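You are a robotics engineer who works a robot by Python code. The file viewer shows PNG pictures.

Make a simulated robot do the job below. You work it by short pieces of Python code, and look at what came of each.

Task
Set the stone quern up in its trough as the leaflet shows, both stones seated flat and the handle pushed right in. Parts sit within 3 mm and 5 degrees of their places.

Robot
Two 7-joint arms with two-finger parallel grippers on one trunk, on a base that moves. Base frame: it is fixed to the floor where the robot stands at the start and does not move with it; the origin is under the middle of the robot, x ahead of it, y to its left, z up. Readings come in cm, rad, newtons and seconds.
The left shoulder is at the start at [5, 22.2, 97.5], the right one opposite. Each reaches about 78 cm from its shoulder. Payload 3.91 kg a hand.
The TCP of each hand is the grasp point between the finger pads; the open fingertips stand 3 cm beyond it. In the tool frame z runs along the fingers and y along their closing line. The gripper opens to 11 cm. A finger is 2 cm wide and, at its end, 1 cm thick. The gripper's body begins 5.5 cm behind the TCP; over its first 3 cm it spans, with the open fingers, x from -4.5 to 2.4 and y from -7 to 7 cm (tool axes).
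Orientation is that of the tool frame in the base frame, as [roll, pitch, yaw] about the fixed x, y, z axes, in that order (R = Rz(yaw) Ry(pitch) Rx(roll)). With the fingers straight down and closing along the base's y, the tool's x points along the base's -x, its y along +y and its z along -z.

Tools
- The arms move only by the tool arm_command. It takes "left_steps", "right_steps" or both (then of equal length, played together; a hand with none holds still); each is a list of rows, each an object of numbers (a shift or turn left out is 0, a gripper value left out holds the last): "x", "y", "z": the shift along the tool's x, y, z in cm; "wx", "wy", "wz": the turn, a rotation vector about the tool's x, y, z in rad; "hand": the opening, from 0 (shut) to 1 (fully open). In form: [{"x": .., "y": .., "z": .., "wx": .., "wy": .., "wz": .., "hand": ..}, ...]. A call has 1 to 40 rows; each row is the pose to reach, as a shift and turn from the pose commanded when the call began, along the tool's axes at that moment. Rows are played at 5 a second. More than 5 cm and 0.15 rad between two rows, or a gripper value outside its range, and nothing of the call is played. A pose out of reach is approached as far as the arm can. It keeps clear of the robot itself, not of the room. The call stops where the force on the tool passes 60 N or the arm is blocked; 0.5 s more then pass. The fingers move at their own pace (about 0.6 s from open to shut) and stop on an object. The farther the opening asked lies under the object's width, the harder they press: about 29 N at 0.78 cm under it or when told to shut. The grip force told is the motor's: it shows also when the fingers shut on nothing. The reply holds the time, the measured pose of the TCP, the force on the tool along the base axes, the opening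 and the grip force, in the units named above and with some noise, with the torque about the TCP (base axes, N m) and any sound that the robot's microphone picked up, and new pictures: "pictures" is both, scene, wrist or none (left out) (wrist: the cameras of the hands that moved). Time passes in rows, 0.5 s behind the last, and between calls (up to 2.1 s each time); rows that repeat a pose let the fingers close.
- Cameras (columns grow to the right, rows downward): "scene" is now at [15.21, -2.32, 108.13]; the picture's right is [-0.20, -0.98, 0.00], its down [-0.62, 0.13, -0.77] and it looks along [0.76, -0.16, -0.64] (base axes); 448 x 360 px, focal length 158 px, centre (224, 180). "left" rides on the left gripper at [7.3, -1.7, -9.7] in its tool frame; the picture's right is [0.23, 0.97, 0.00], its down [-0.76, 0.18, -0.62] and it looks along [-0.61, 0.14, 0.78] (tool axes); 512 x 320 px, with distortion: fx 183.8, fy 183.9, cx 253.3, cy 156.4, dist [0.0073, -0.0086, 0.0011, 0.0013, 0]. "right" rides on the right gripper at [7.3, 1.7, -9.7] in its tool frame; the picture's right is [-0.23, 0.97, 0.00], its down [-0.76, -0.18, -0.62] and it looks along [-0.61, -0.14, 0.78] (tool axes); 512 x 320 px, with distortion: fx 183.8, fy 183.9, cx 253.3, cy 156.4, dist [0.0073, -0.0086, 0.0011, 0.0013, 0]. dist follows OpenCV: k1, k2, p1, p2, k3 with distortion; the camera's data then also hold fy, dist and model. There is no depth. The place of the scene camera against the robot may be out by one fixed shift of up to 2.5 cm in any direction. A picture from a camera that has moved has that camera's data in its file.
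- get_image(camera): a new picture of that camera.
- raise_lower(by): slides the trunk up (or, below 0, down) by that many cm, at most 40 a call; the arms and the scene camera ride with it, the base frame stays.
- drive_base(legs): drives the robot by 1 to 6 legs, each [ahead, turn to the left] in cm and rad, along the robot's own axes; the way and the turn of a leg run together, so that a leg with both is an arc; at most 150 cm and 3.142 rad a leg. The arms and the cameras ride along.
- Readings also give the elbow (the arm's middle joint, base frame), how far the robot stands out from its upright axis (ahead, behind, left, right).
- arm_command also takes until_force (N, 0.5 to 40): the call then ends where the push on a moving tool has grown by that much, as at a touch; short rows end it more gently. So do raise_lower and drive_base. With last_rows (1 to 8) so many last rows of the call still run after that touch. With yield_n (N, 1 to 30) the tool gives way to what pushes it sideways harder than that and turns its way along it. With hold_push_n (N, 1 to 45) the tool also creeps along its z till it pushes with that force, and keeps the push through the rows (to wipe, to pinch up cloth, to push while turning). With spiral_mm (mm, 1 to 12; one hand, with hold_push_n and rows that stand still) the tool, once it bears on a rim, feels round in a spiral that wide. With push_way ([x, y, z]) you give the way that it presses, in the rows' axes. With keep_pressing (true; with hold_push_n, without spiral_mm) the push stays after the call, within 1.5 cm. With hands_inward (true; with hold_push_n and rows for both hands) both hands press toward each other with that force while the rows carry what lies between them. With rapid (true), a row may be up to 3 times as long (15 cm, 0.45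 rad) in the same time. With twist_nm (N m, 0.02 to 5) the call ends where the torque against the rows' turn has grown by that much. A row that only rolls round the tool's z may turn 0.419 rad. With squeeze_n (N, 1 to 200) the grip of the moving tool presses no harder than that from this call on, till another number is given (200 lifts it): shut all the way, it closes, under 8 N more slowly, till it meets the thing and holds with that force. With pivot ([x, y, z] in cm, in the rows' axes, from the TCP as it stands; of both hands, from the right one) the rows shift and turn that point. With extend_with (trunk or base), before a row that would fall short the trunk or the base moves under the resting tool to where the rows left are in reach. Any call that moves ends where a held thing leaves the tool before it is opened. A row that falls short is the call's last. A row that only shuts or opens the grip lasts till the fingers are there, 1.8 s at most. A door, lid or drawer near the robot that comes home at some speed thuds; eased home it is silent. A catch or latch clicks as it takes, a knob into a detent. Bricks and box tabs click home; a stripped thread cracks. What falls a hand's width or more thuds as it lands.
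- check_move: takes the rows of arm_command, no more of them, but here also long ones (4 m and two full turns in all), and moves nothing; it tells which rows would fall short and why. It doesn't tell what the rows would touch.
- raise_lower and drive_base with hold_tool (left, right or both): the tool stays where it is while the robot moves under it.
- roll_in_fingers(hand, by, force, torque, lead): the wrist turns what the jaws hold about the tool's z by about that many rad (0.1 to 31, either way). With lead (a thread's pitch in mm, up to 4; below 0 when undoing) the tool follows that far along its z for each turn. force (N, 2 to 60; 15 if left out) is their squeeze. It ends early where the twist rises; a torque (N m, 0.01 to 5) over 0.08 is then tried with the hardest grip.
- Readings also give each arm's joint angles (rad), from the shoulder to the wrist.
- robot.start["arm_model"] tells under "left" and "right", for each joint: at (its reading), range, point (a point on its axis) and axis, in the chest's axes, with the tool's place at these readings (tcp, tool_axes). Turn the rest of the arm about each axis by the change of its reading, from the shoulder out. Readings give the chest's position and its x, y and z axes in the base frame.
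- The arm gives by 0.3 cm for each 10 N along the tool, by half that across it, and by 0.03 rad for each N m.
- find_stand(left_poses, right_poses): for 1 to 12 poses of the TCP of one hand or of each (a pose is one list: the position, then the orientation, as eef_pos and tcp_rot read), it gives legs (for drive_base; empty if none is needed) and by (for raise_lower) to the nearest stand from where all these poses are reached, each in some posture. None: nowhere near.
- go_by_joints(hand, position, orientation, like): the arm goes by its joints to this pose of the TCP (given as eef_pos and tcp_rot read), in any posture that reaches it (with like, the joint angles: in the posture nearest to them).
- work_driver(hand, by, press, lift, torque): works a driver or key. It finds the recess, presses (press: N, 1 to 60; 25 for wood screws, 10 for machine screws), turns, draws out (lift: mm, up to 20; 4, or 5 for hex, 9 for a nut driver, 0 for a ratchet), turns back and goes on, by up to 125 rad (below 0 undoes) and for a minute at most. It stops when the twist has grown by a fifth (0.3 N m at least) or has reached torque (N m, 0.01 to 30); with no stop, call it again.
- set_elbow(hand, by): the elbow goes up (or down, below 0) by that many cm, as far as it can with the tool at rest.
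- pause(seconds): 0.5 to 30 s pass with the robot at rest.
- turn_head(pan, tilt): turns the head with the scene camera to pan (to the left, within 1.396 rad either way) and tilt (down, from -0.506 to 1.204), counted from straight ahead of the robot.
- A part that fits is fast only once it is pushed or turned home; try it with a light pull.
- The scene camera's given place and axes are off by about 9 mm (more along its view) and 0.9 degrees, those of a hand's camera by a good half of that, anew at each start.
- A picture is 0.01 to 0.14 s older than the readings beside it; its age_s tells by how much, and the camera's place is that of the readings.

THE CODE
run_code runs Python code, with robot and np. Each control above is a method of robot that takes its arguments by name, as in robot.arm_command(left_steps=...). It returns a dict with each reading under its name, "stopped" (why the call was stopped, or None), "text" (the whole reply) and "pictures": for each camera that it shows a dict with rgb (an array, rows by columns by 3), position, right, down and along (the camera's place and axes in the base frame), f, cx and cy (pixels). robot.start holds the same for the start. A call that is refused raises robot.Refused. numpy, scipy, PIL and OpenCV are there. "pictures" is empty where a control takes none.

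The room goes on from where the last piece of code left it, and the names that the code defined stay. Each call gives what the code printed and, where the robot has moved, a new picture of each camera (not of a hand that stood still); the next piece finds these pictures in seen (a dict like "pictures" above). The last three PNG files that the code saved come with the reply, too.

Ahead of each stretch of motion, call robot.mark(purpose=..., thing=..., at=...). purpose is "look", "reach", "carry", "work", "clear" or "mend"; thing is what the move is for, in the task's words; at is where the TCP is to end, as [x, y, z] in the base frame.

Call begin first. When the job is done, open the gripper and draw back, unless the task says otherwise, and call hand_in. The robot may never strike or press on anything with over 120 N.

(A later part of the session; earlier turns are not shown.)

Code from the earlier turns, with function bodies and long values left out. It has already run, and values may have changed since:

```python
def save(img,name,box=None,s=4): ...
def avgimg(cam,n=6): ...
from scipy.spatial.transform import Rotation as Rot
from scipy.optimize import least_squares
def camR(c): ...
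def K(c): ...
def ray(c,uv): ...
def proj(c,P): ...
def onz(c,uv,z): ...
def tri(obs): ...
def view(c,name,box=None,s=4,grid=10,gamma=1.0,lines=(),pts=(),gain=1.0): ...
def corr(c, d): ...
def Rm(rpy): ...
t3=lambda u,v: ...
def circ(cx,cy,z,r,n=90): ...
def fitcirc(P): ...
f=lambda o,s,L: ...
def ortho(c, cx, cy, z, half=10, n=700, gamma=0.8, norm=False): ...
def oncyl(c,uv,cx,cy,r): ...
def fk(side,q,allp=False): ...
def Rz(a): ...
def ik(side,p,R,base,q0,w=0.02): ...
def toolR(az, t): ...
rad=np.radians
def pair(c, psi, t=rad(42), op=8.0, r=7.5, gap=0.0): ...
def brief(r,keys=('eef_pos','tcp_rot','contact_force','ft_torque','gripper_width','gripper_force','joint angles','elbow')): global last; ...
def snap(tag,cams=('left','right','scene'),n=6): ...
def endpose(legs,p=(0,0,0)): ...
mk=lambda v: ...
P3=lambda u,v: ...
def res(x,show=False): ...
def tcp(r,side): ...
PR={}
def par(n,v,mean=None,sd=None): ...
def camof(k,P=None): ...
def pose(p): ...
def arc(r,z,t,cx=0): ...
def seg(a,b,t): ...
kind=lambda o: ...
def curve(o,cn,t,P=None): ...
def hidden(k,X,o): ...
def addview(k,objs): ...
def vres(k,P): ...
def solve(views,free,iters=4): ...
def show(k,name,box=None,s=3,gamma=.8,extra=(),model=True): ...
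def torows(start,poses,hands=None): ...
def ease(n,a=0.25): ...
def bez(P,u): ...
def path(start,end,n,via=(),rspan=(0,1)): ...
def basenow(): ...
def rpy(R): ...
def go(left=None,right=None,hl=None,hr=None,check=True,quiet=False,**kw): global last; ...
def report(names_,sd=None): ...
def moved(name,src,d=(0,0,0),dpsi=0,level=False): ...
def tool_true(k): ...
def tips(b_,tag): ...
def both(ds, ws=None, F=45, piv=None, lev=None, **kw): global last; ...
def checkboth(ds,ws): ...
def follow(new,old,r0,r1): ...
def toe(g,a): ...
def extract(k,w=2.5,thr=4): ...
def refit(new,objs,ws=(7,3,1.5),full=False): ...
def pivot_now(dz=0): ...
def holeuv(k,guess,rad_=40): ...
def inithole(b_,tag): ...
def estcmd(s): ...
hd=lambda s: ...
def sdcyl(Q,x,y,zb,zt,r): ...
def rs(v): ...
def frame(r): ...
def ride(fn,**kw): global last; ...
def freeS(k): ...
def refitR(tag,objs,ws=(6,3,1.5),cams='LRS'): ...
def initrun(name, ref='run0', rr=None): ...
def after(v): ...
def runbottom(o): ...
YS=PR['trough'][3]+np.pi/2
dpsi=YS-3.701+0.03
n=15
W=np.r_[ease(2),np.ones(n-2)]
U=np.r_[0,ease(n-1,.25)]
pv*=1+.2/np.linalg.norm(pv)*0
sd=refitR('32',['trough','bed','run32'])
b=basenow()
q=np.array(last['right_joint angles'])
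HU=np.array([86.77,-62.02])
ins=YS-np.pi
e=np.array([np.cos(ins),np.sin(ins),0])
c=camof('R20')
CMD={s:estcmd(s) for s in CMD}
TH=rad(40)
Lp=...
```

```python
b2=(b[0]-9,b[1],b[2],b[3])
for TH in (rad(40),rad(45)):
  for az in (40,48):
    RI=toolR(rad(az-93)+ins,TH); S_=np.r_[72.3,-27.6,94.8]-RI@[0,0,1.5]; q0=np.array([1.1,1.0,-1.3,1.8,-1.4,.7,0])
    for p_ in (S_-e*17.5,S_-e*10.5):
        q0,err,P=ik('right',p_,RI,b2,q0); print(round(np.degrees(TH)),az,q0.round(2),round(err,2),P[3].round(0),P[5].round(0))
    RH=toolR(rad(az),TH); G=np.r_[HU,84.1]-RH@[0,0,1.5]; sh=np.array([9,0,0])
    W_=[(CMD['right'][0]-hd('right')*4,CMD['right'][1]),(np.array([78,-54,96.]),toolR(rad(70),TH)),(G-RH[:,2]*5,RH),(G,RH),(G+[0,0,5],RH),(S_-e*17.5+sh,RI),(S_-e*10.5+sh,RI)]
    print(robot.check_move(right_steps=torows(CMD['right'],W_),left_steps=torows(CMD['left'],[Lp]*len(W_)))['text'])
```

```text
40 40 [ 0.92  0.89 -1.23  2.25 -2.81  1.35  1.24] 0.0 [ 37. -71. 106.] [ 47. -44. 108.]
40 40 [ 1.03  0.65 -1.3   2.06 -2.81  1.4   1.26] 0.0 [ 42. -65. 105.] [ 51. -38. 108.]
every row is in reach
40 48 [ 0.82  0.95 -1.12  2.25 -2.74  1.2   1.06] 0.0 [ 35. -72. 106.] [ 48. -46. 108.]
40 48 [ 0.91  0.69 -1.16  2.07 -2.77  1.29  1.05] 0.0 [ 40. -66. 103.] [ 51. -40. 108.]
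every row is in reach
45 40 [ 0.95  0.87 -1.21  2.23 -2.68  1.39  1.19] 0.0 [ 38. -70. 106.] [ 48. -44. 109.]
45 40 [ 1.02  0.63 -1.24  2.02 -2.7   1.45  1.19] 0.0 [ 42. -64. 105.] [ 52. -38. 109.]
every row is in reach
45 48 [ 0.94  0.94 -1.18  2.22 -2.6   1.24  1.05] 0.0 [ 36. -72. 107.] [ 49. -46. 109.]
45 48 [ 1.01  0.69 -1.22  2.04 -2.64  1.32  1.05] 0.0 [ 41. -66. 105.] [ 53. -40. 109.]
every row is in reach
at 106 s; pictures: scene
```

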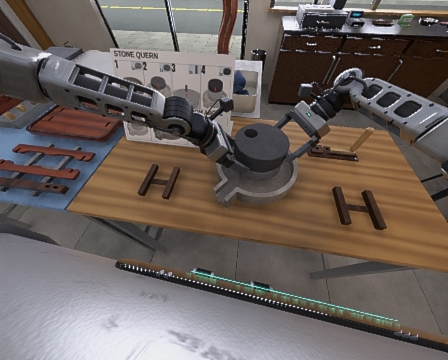

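```python
TH=rad(45); AZH=rad(47); RH=toolR(AZH,TH); G=np.r_[HU+[.05,-.2],84.2]-RH@[0,0,1.5]
n=17; p=CMD['right'][0]; h_=hd('right'); tg=G-RH[:,2]*3.8
pr=path(CMD['right'],(tg,RH),n,via=[p-h_*5,p-h_*9+[-2,0,5],tg-RH[:,2]*9],rspan=(.12,.9))
hr=list(np.interp(np.arange(n),[6,13],[1,4.5/11]))
p=CMD['left'][0]
pl=path(CMD['left'],(np.array([66,-14,97.5]),toolR(rad(-65),rad(28))),n,via=[p-hd('left')*4.5],rspan=(.25,1))
for (p,R),h in zip(pr,hr):
    Q=np.array([p+R@[a,b_*h*5.5,3] for a in(1,-1) for b_ in (1,-1)]); print(p.round(1),np.hypot(*(Q[:,:2]-PR['trough'][:2]).T).min().round(1),np.hypot(*(Q[:,:2]-HU).T).min().round(1),Q[:,2].min().round(1))
robot.mark(purpose='reach',thing='handle',at=[float(v) for v in G])
r=go(left=pl,right=pr,hr=hr)
snap('33'); moved('run','run32'); PR['run'][4:]=0
sd=refitR('33',['trough','bed','run']); report(['trough','run','v_L33','v_R33','v_S33'],sd)
show('L33','a.png',(100,0,420,200),4); show('R33','b.png',(150,0,350,170),6,.8,model=False); show('S33','c.png',(200,90,400,230),6,.7)
```

```text
[ 75.7 -34.5  91.9] 7.1 30.8 89.1
[ 76. -35.  92.] 7.5 30.3 89.1
[ 76.3 -35.8  92.1] 8.1 29.4 89.2
[ 76.8 -37.1  92.4] 9.3 28.3 89.6
[ 77.3 -38.9  92.9] 10.6 26.7 90.1
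[ 77.7 -41.3  93.4] 12.1 23.7 90.6
[ 78.1 -44.1  93.9] 14.1 20.1 91.0
[ 78.5 -47.3  94.1] 16.8 16.2 91.3
[ 79.  -51.   94.1] 20.0 12.1 91.3
[ 79.6 -54.7  93.9] 23.6 8.0 91.0
[ 80.2 -58.4  93.3] 27.4 4.3 90.5
[ 81.1 -61.7  92.4] 31.0 1.9 89.6
[ 82.  -64.2  91.2] 34.0 1.9 88.3
[ 82.9 -65.3  89.9] 35.8 2.8 87.1
[ 83.6 -65.4  88.9] 36.1 2.9 86.0
[ 84.1 -65.1  88.2] 36.0 2.4 85.4
[ 84.3 -65.   87.9] 35.9 2.3 85.1
t: 109.9
left_eef_pos: [66.4, -14.07, 98.03]
left_tcp_rot: [3.137, -1.085, -1.123]
left_contact_force: [-0.3, 0.4, 0.4]
left_ft_torque: [-0.01, 0.04, 0.01]
left_gripper_width: 10.99
left_gripper_force: 0.0
left_joint angles: [1.532, 1.187, -1.925, 2.128, -1.133, 0.215, -0.721]
left_elbow: [42.49, 22.64, 116.32]
right_eef_pos: [84.07, -64.04, 88.11]
right_tcp_rot: [-3.139, -0.777, 0.826]
right_contact_force: [0.2, 0.6, 0.2]
right_ft_torque: [-0.01, 0.03, 0.02]
right_gripper_width: 4.45
right_gripper_force: 0.1
right_joint angles: [1.016, 0.885, -1.098, 0.888, -1.131, 0.958, -1.178]
right_elbow: [47.03, -70.41, 107.68]
left joints allow a turn about the tool's z of: [2.443, -5.585]
right joints allow a turn about the tool's z of: [4.363, -1.745]
trunk travel left (down, up): [-41.9, 6.3]
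robot x, y, heading: [24.44, -26.33, -0.002]
stands out: [64.0, 29.3, 55.8, 53.2]
chest position: [24.45, -26.45, 117.68]
chest axes: [[1.0, -0.0008, 0.0], [0.0008, 1.0, 0.0001], [0.0, -0.0001, 1.0]]
head pan, tilt: [0.202, 0.949]
stops so far: 1, the hardest at 105 N
left off aim [ 0.4  -0.07  0.53] [-0.004  0.001  0.007]
right off aim [-0.194  0.921  0.162] [-0.005  0.007  0.008]
{'L33': (0.13, 137), 'R33': (0.25, 43), 'S33': (0.12, 200)}
trough [ 72.223 -27.624  84.524   2.576   0.     -0.   ] 
run [ 72.374 -27.662  93.763   4.134  -0.005   0.001] [0.035 0.037 0.042 0.009 0.003 0.003]
v_L33 [-0.001  0.083  0.036 -0.001  0.    -0.   ] [0.036 0.036 0.037 0.001 0.001 0.001]
v_R33 [-0.086 -0.026 -0.08   0.    -0.002 -0.   ] [0.049 0.045 0.047 0.001 0.001 0.001]
v_S33 [-0.026  0.011 -0.027  0.     0.    -0.   ] [0.071 0.063 0.104 0.001 0.001 0.001]
at 110 s; pictures: scene, right, left, a.png, b.png, c.png
```

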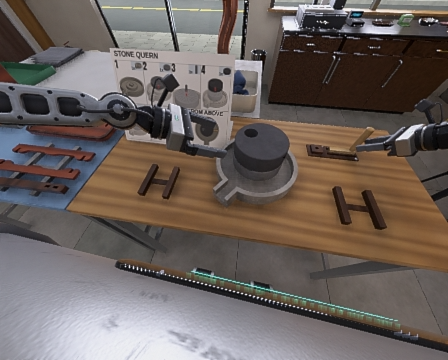

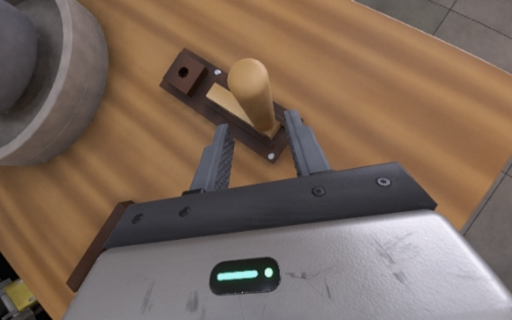

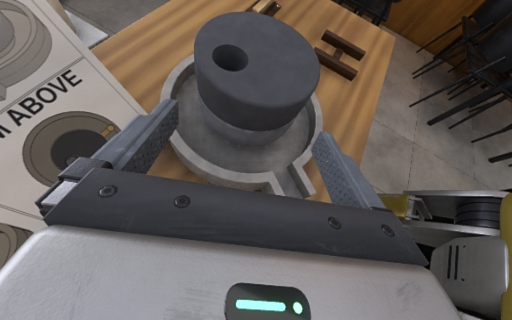

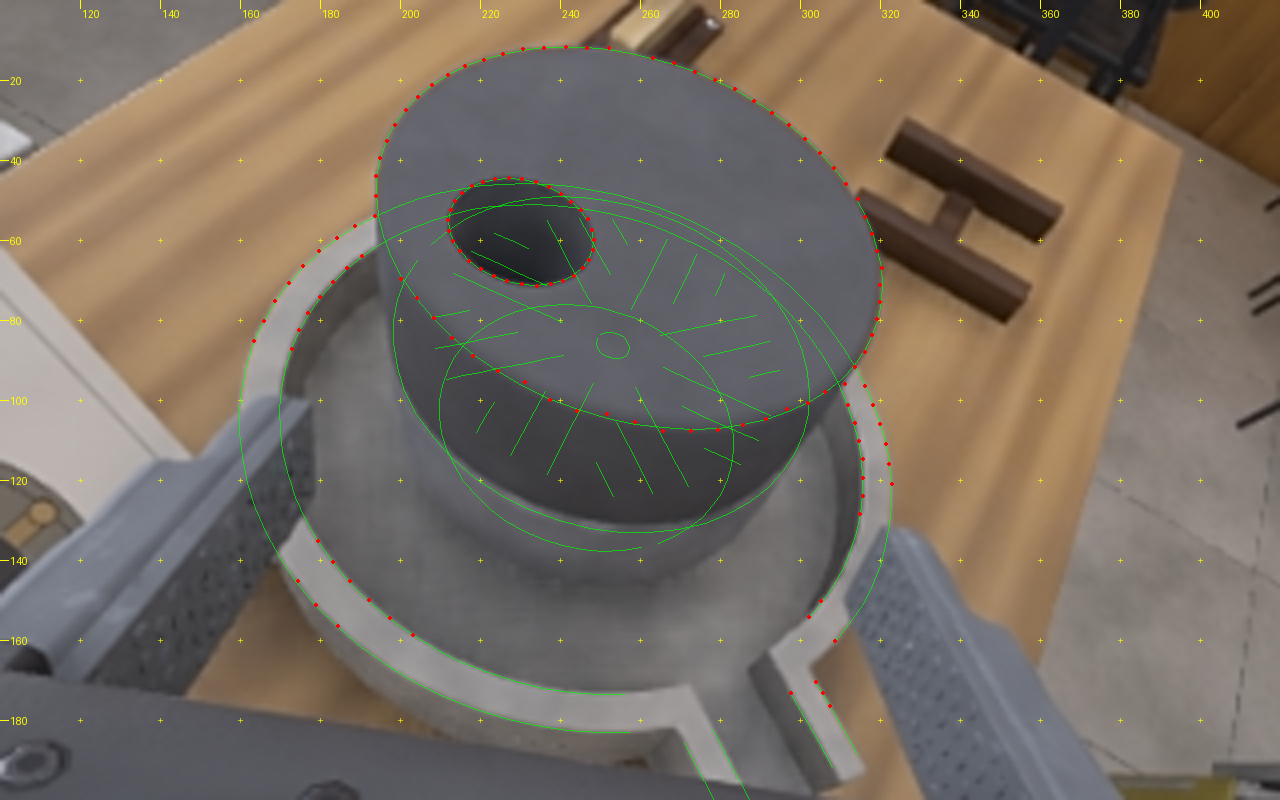

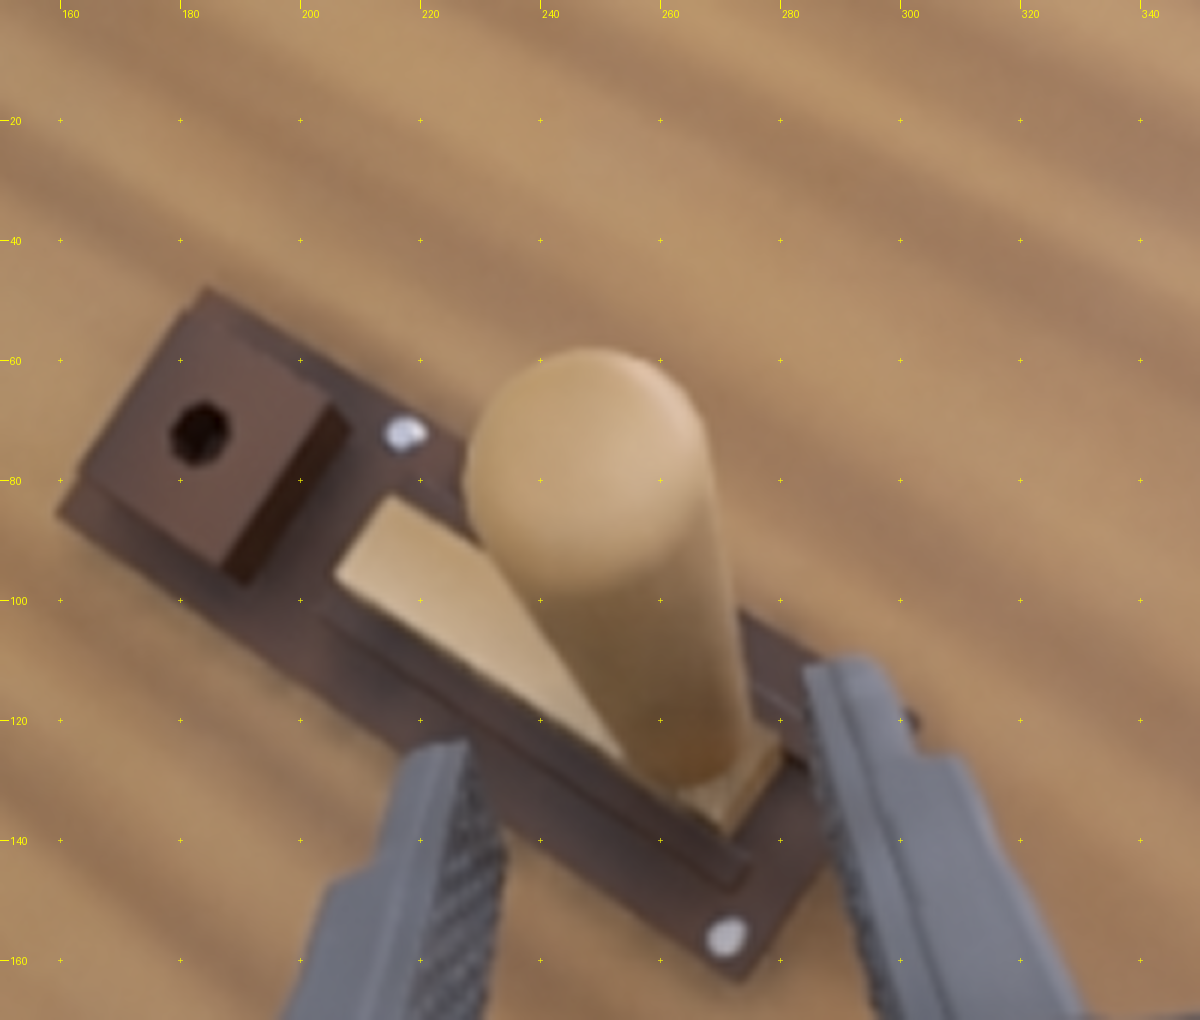

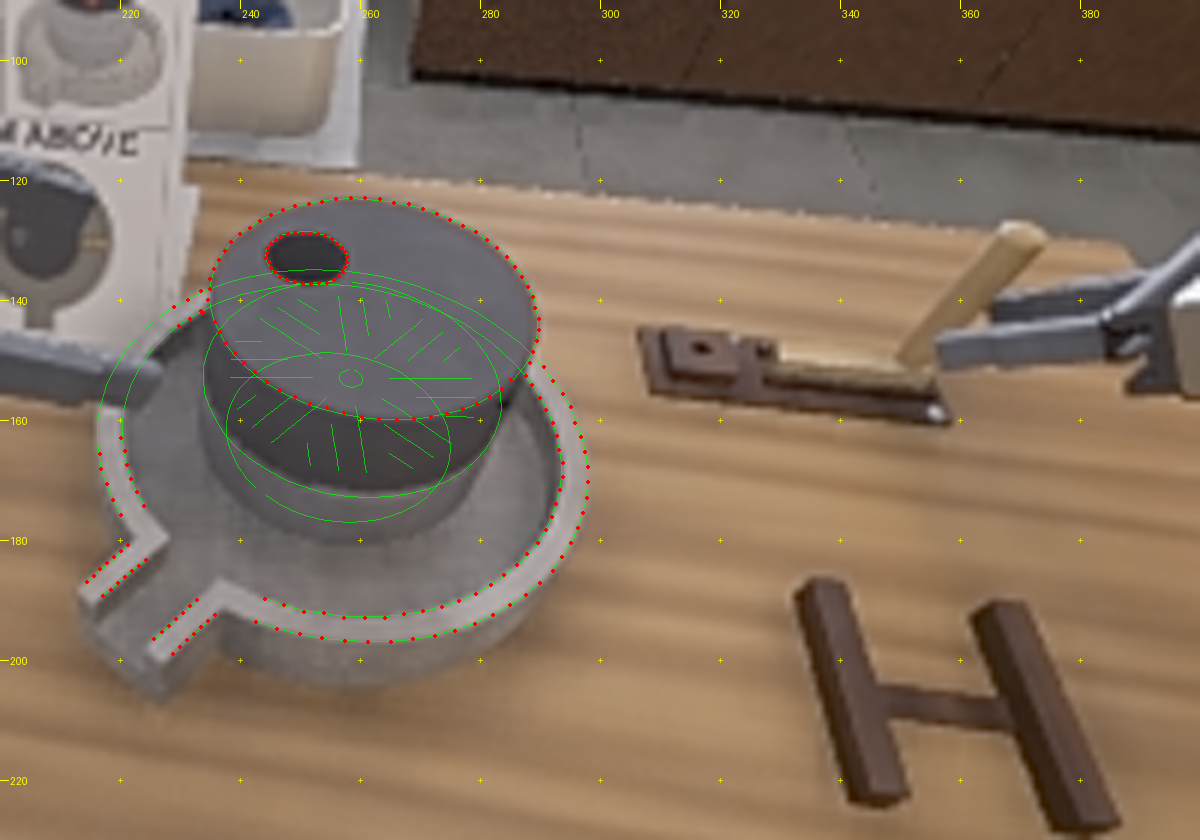

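```python
R33=lambda L:f((150,0),6,L); R20=lambda L:f((230,120),12,L); L25=lambda L:f((0,100),9,L)
A1=tri([(camof('R33'),R33((333,575))),(camof('R20'),R20((321,370)))]); A2=tri([(camof('R33'),R33((390,493))),(camof('R20'),R20((512,340)))]); A3=tri([(camof('R33'),R33((724,823))),(camof('L25'),L25((645,294)))])
print(A1,A2,A3,sep='\n')
print(onz(camof('R33'),R33([(333,575),(390,493),(724,823),(772,738),(610,755)]),81.85))
sil={'R33':R33([(520,603),(560,662),(600,722),(720,520),(733,600),(745,680)]),'L25':L25([(20,162),(250,220),(480,278),(20,412),(250,442),(480,474)]),'S2':f((310,100),12,[(950,215),(860,310),(1075,250),(950,370)])}
def rs(v):
    o=[]
    for k,uv in sil.items():
        c=camof(k); d=ray(c,uv); w=v[:2]-c['position'][:2]; t=(d[:,:2]@w)/(d[:,:2]**2).sum(1); Q=c['position']+d*t[:,None]
        o+=list((np.hypot(*(Q[:,:2]-v[:2]).T)-v[2]-v[3]*(Q[:,2]-85))*c['f']/t)
    return np.array(o)
s_=least_squares(rs,[86.8,-62.2,.9,0]); print(s_.x,s_.fun)
```

```text
(array([ 85.61, -54.61,  82.2 ]), [array([ 0., -0.]), array([-0.,  0.])])
(array([ 87.47, -54.55,  82.21]), [array([ 0., -0.]), array([-0., -0.])])
(array([ 86.07, -63.42,  82.03]), [array([-0.1,  1.1]), array([-0.8,  0.8])])
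[[ 85.638 -54.379  81.85 ]
 [ 87.533 -54.316  81.85 ]
 [ 86.189 -63.329  81.85 ]
 [ 87.88  -63.093  81.85 ]
 [ 85.976 -60.924  81.85 ]]
[ 86.837 -62.212   1.103   0.   ] [ 0.006 -0.176 -0.272 -0.007 -0.075 -0.305  0.214  0.352  0.448  0.119  0.048  0.163  0.401  0.345 -0.127 -0.131]
at 110 s; pictures: none, as the robot has not moved
```

```python
HU=np.array([86.84,-62.21]); G=np.r_[HU,84.45]-RH@[0,0,1.4]
for s in CMD: CMD[s]=(tcp(last,s)[0],CMD[s][1])
robot.mark(purpose='reach',thing='handle',at=[float(v) for v in G])
pr=path(CMD['right'],(G,RH),6,via=[G-RH[:,2]*2.8])+[(G,RH)]
r=go(right=pr,hr=[4.5/11]*4+[4/11,3.5/11,0])
snap('34',('right','scene')); sd=refitR('34',['trough','bed','run'],cams='RS',ws=(3,1.5))
show('R34','b.png',(150,0,350,190),6,.8,model=False); show('S34','c.png',(280,100,420,200),8,.7,model=False)
```

```text
t: 111.9
left_eef_pos: [66.38, -14.07, 98.03]
left_tcp_rot: [3.136, -1.081, -1.123]
left_contact_force: [0.1, 1.0, -0.1]
left_ft_torque: [-0.02, 0.0, -0.01]
left_gripper_width: 10.99
left_gripper_force: 0.2
left_joint angles: [1.532, 1.185, -1.927, 2.128, -1.133, 0.215, -0.721]
left_elbow: [42.49, 22.64, 116.32]
right_eef_pos: [86.16, -62.98, 85.47]
right_tcp_rot: [-3.136, -0.781, 0.823]
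right_contact_force: [-1.4, 0.3, 1.1]
right_ft_torque: [0.04, 0.04, -0.03]
right_gripper_width: 2.14
right_gripper_force: 29.3
right_joint angles: [1.03, 0.744, -1.089, 0.675, -1.121, 0.974, -1.285]
right_elbow: [49.44, -67.25, 106.46]
right joints allow a turn about the tool's z of: [4.363, -1.745]
trunk travel left (down, up): [-41.9, 6.3]
robot x, y, heading: [24.44, -26.33, -0.002]
stands out: [65.0, 29.3, 55.8, 52.3]
chest position: [24.44, -26.44, 117.69]
chest axes: [[1.0, -0.0009, 0.0002], [0.0009, 1.0, -0.0001], [-0.0002, 0.0001, 1.0]]
head pan, tilt: [0.202, 0.949]
stops so far: 1, the hardest at 105 N
right off aim [-0.005 -0.046  0.03 ] [-0.001  0.006  0.007]
{'R34': (0.44, 32), 'S34': (0.12, 200)}
at 112 s; pictures: scene, right, b.png, c.png
```

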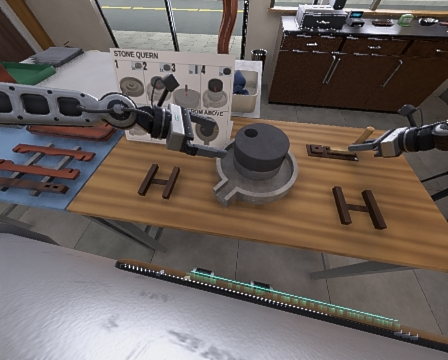

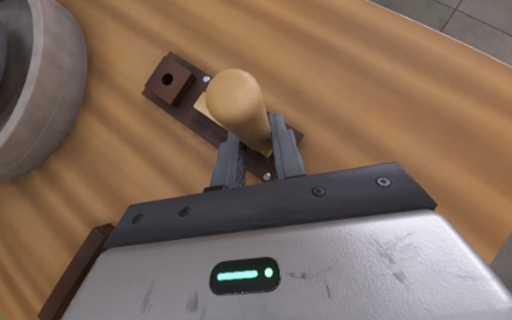

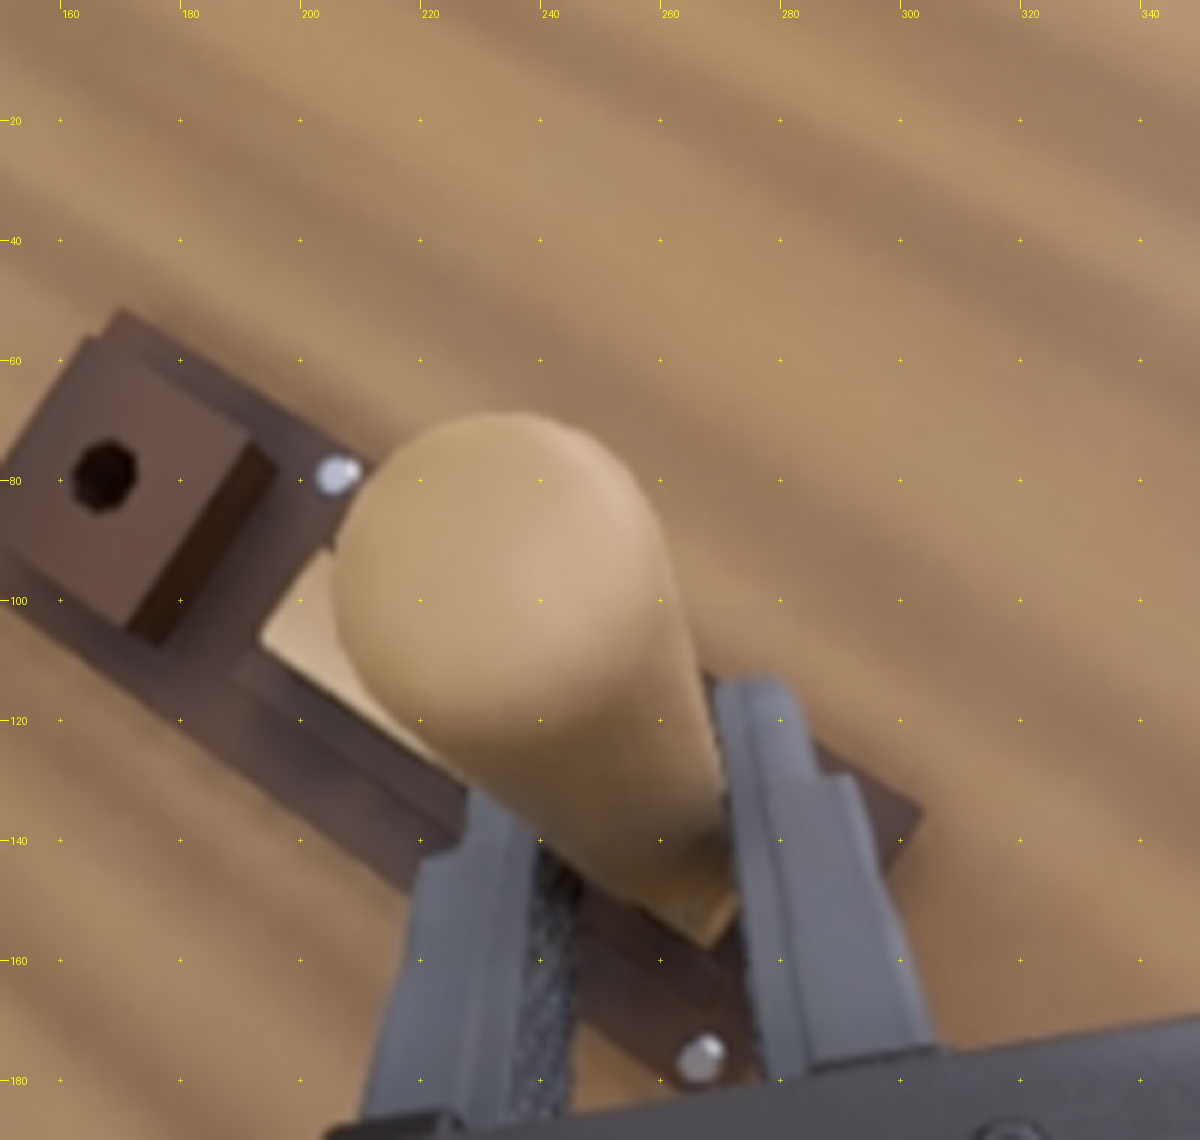

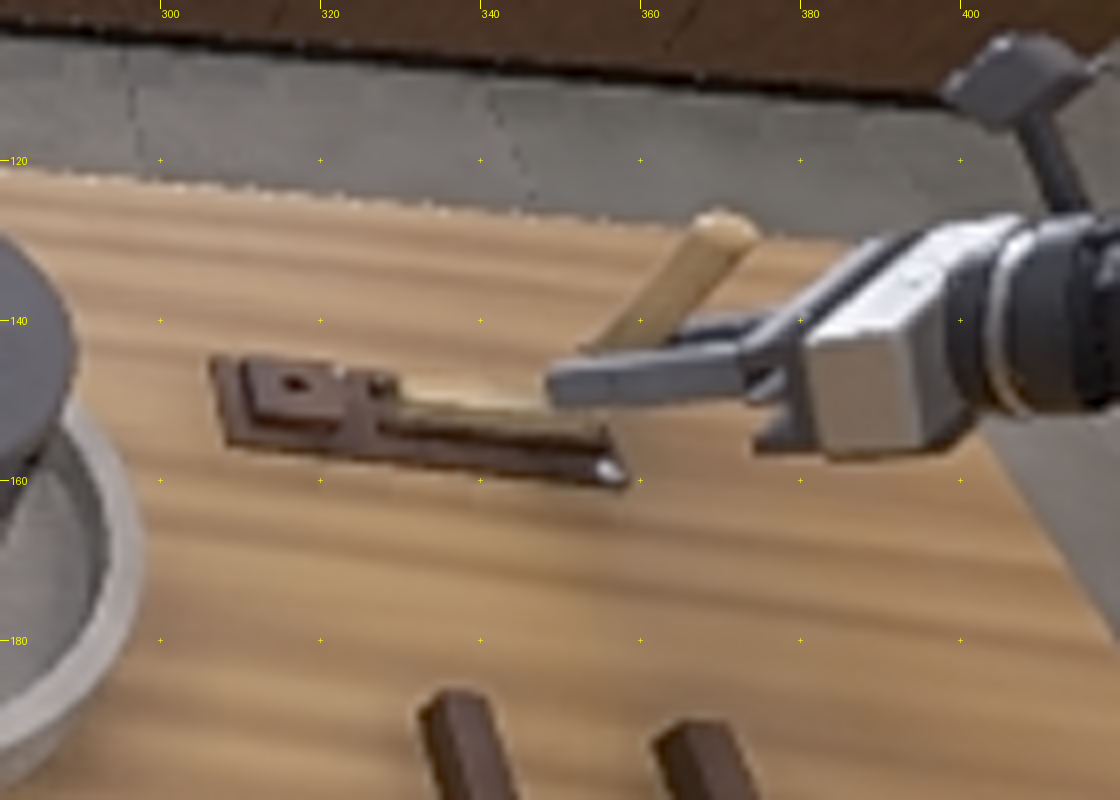

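```python
R34=lambda L:f((150,0),6,L)
print(onz(camof('R34'),R34([(258,638),(324,547),(705,945),(465,782)]),82.2))
pT,RT=tool_true('R34')
HEAD=rad(92.7); Rh0=Rz(HEAD); tip0=np.array([86.52,-54.58,81.25])
H_p=RT.T@(tip0-pT); H_R=RT.T@Rh0     # tenon tip and handle axes in the tool frame
def toolfor(tip,heading,pitch=0):
    R=Rz(heading)@Rot.from_rotvec([0,pitch,0]).as_matrix()@H_R.T; return (np.array(tip)-R@H_p,R)
ins=4.142-np.pi; e=np.array([np.cos(ins),np.sin(ins),0]); ZS=PR['run'][2]-1.97
SC=np.r_[PR['run'][:2],ZS]
preI=toolfor(SC-e*9.6,ins); print(preI[0])
robot.mark(purpose='carry',thing='handle',at=[float(v) for v in preI[0]])
p=CMD['right'][0]
pr=path(CMD['right'],(np.array([75.5,-52.5,preI[0][2]]),preI[1]),14,via=[p+[0,0,4],p+[0,0,7],p+[-1,0,11]],rspan=(.3,1))
r=go(right=pr,quiet=True)
r=ride(robot.drive_base,legs=[[-9,0]])
r=go(right=path(CMD['right'],preI,9,via=[preI[0]-e*3]))
snap('35'); sd=refitR('35',['trough','bed','run'],ws=(4,2,1.5)); report(['v_L35','v_R35','v_S35'])
show('L35','a.png',(100,0,420,200),4,model=False); show('R35','b.png',(90,0,300,190),6,.6,model=False); show('S35','c.png',(200,80,340,200),8,.7,model=False)
```

```text
[[ 85.671 -54.752  82.2  ]
 [ 87.49  -54.737  82.2  ]
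 [ 86.071 -63.608  82.2  ]
 [ 85.844 -59.096  82.2  ]]
[ 62.016 -42.332  96.062]
right off aim [ 0.05  -0.05  -0.152] [-0.007  0.007  0.007]
t: 116.5
left_eef_pos: [57.48, -13.97, 98.11]
left_tcp_rot: [3.137, -1.084, -1.125]
left_contact_force: [0.2, 0.8, -0.4]
left_ft_torque: [-0.02, 0.01, -0.01]
left_gripper_width: 10.99
left_gripper_force: 0.0
left_joint angles: [1.532, 1.189, -1.925, 2.128, -1.133, 0.216, -0.721]
left_elbow: [33.57, 22.84, 116.36]
right_eef_pos: [66.9, -52.48, 96.05]
right_tcp_rot: [-3.142, -0.775, 0.209]
right_contact_force: [0.2, 0.7, 0.5]
right_ft_torque: [0.0, 0.0, -0.01]
right_gripper_width: 2.14
right_gripper_force: 29.0
right_joint angles: [1.101, 1.164, -1.297, 2.016, -2.349, 0.908, 0.833]
right_elbow: [33.32, -75.04, 112.02]
trunk travel left (down, up): [-41.8, 6.4]
robot x, y, heading: [15.8, -26.31, 0.003]
stands out: [54.1, 29.3, 55.8, 55.4]
chest position: [15.74, -26.51, 117.62]
chest axes: [[1.0, 0.0001, 0.0005], [-0.0001, 1.0, 0.0], [-0.0005, 0.0, 1.0]]
head pan, tilt: [0.202, 0.949]
stops so far: 1, the hardest at 105 N
mid [ 62.19  -33.225  97.08 ] turned 0.0008999998290000656 F [0.4 1.5 0.1] None
t: 118.6
left_eef_pos: [57.48, -13.96, 98.07]
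left_tcp_rot: [3.138, -1.084, -1.121]
left_contact_force: [0.5, 0.0, -0.1]
left_ft_torque: [0.03, 0.01, 0.03]
left_gripper_width: 10.99
left_gripper_force: 0.1
left_joint angles: [1.529, 1.187, -1.925, 2.126, -1.131, 0.215, -0.724]
left_elbow: [33.7, 22.93, 116.46]
right_eef_pos: [62.34, -42.5, 95.77]
right_tcp_rot: [-3.142, -0.775, 0.209]
right_contact_force: [0.4, 0.1, 0.3]
right_ft_torque: [-0.03, 0.05, -0.03]
right_gripper_width: 2.14
right_gripper_force: 29.3
right_joint angles: [1.066, 0.946, -1.321, 2.215, -2.587, 1.22, 1.127]
right_elbow: [37.75, -71.63, 109.14]
right joints allow a turn about the tool's z of: [2.618, -4.887]
trunk travel left (down, up): [-41.8, 6.4]
robot x, y, heading: [15.75, -26.31, 0.003]
stands out: [49.5, 29.3, 55.8, 51.6]
chest position: [15.74, -26.45, 117.74]
chest axes: [[1.0, 0.0001, -0.0001], [-0.0001, 1.0, 0.0], [0.0001, 0.0, 1.0]]
head pan, tilt: [0.202, 0.949]
stops so far: 1, the hardest at 105 N
right off aim [ 0.324 -0.168 -0.292] [-0.006  0.005 -0.001]
{'L35': (0.13, 166), 'R35': (0.15, 153), 'S35': (0.13, 199)}
v_L35 [-0.069  0.022  0.018 -0.001  0.    -0.   ] 
v_R35 [-0.046  0.07  -0.006 -0.001  0.001 -0.001] 
v_S35 [-0.055  0.02  -0.055  0.     0.    -0.   ]
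at 119 s; pictures: scene, right, left, a.png, b.png, c.png
```

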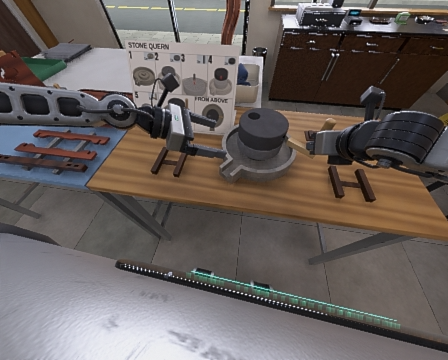

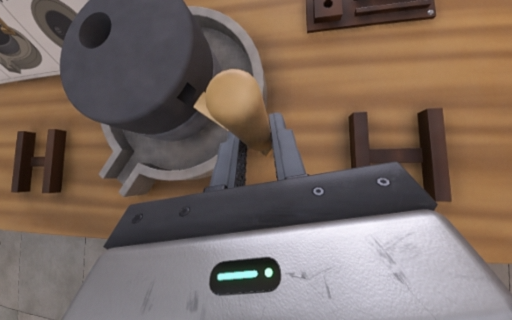

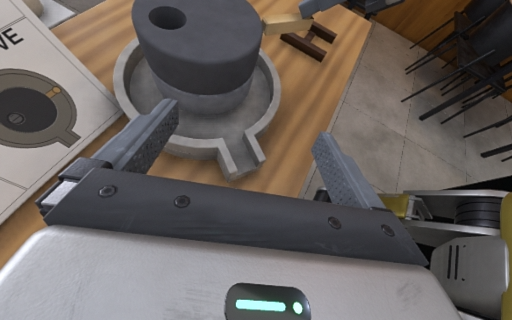

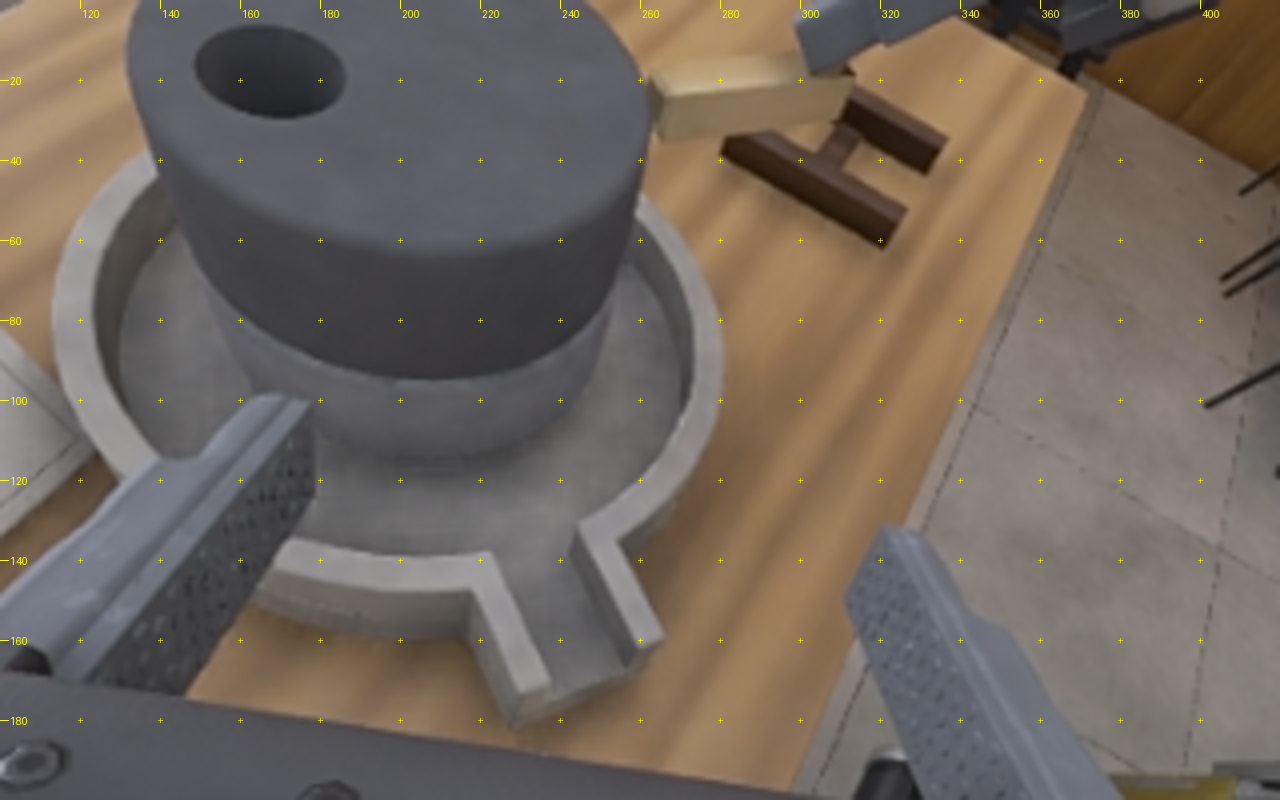

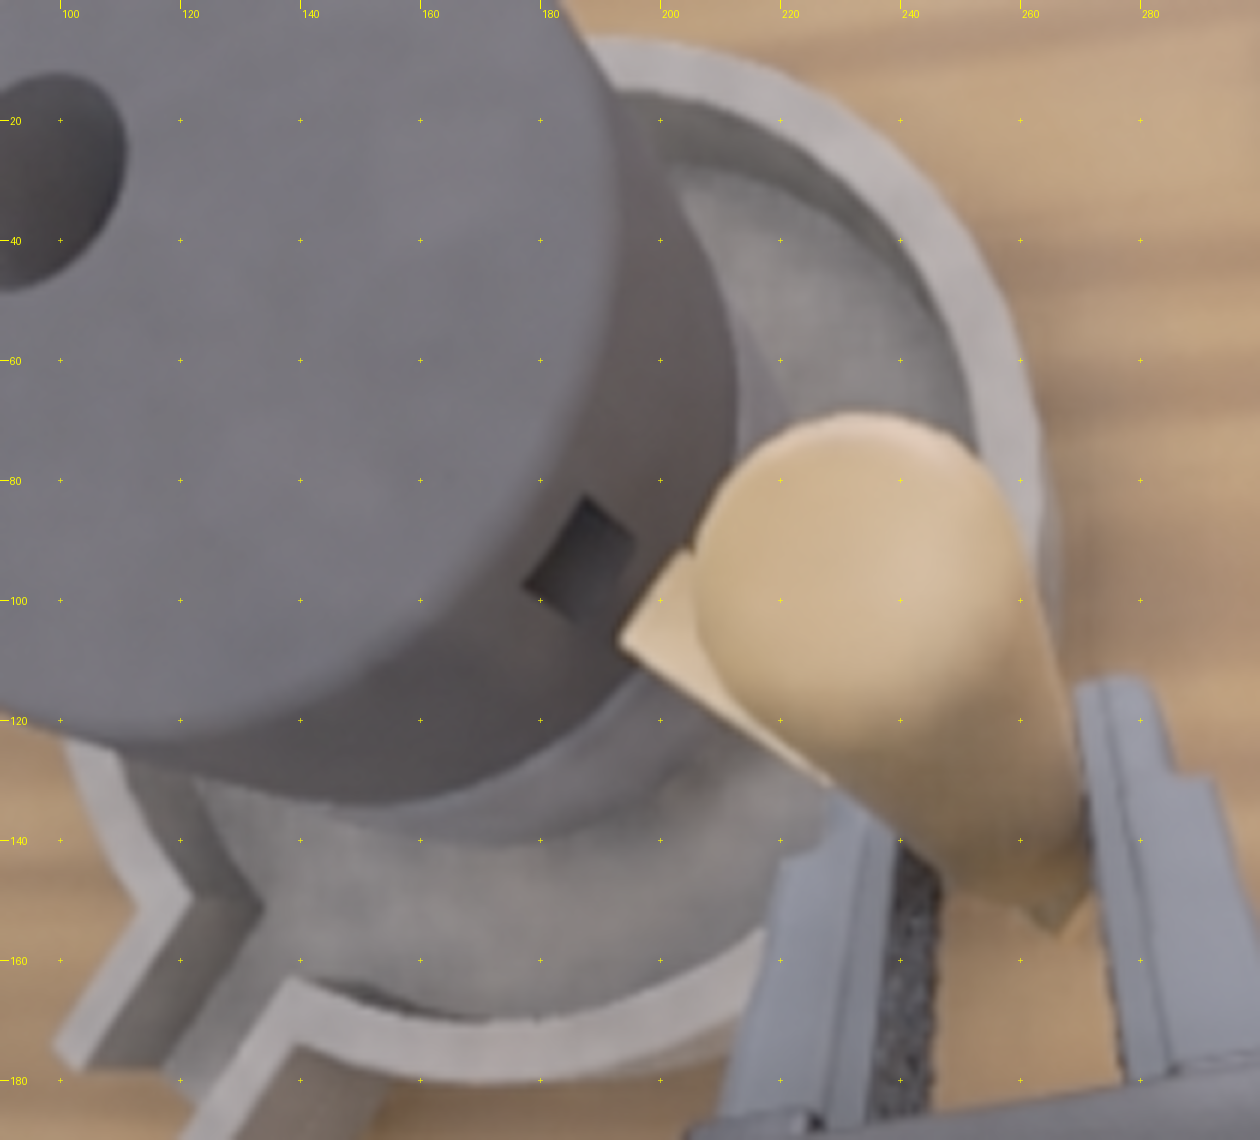

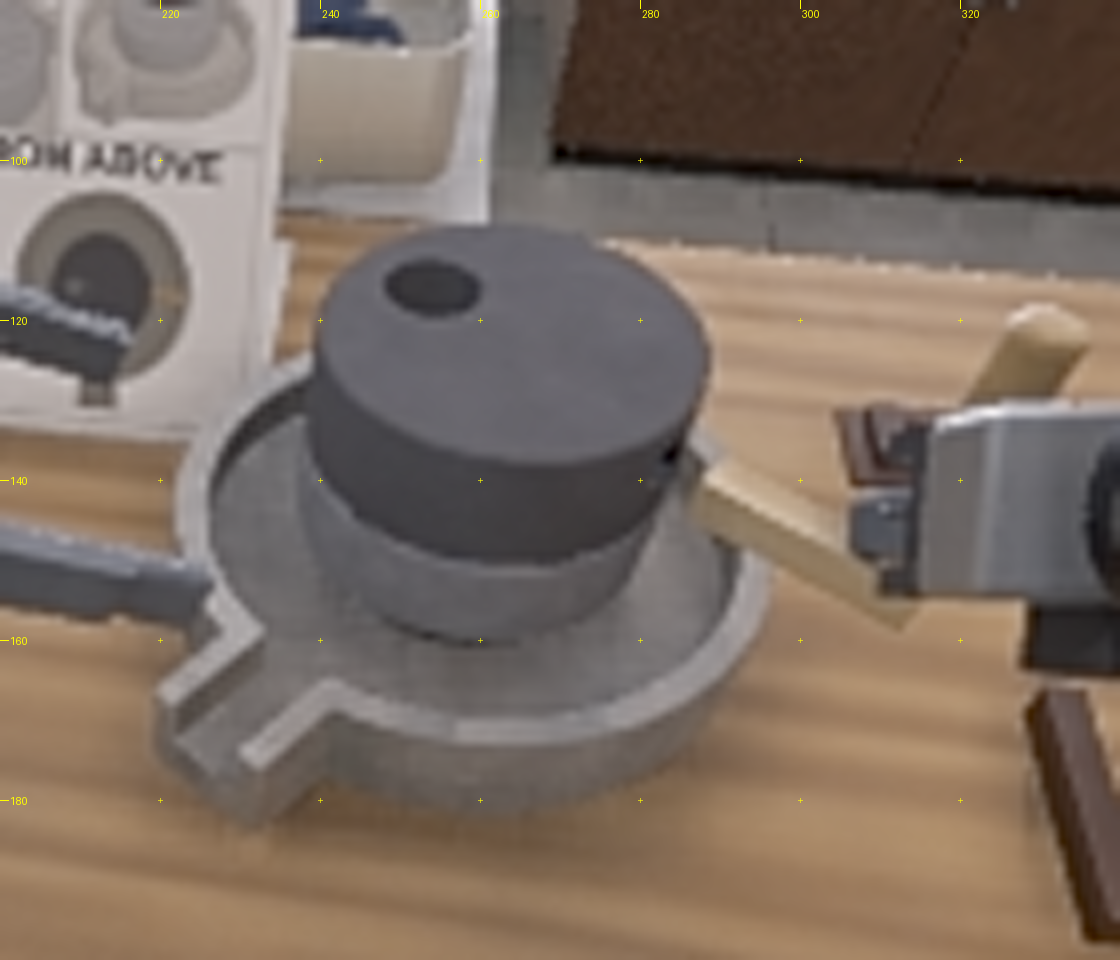

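```python
sd=solve(['L33','S33','S34','L35','R35','S35'],['run','v_L33','v_S33','v_S34','v_L35','v_R35','v_S35'],4); report(['run'],sd)
R35=lambda L:f((90,0),6,L)
for rr in (7.8,7.87): print(rr,[np.round(oncyl(camof('R35'),uv,*PR['run'][:2],rr),2) for uv in R35([(522,586),(586,493),(637,540),(578,625)])])
def barlines(tip,R,w=.97,h=.97,L=8.9):
    c=lambda a,b_,d:tip+R@[a,b_,d]
    return [[c(x,w,h),c(x,-w,h),c(x,-w,-h),c(x,w,-h),c(x,w,h)] for x in (0,-L)]+[[c(0,y,z),c(-L,y,z)] for y in (w,-w) for z in (h,-h)]
pT,RT=tool_true('R35'); tip=pT+RT@H_p; Rh=RT@H_R; print(tip,Rot.from_matrix(Rh).as_euler('xyz'))
show('L35','a.png',(250,0,325,50),16,.8,model=False); show('L35','b.png',(250,0,325,50),16,.8,barlines(tip,Rh),model=False); show('R35','c.png',(165,70,285,165),11,.6,barlines(tip,Rh),model=False)
```

```text
run [ 72.367 -27.682  93.741   4.137  -0.002  -0.001] [0.019 0.018 0.019 0.005 0.002 0.002]
7.8 [array([230.7 ,  92.82]), array([244.16,  92.79]), array([244.24,  91.05]), array([230.72,  91.1 ])]
7.87 [array([230.76,  92.91]), array([244.02,  92.88]), array([244.1 ,  91.15]), array([230.78,  91.19])]
[ 67.399 -35.907  91.417] [0.001 0.009 1.   ]
at 119 s; pictures: a.png, b.png, c.png
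```

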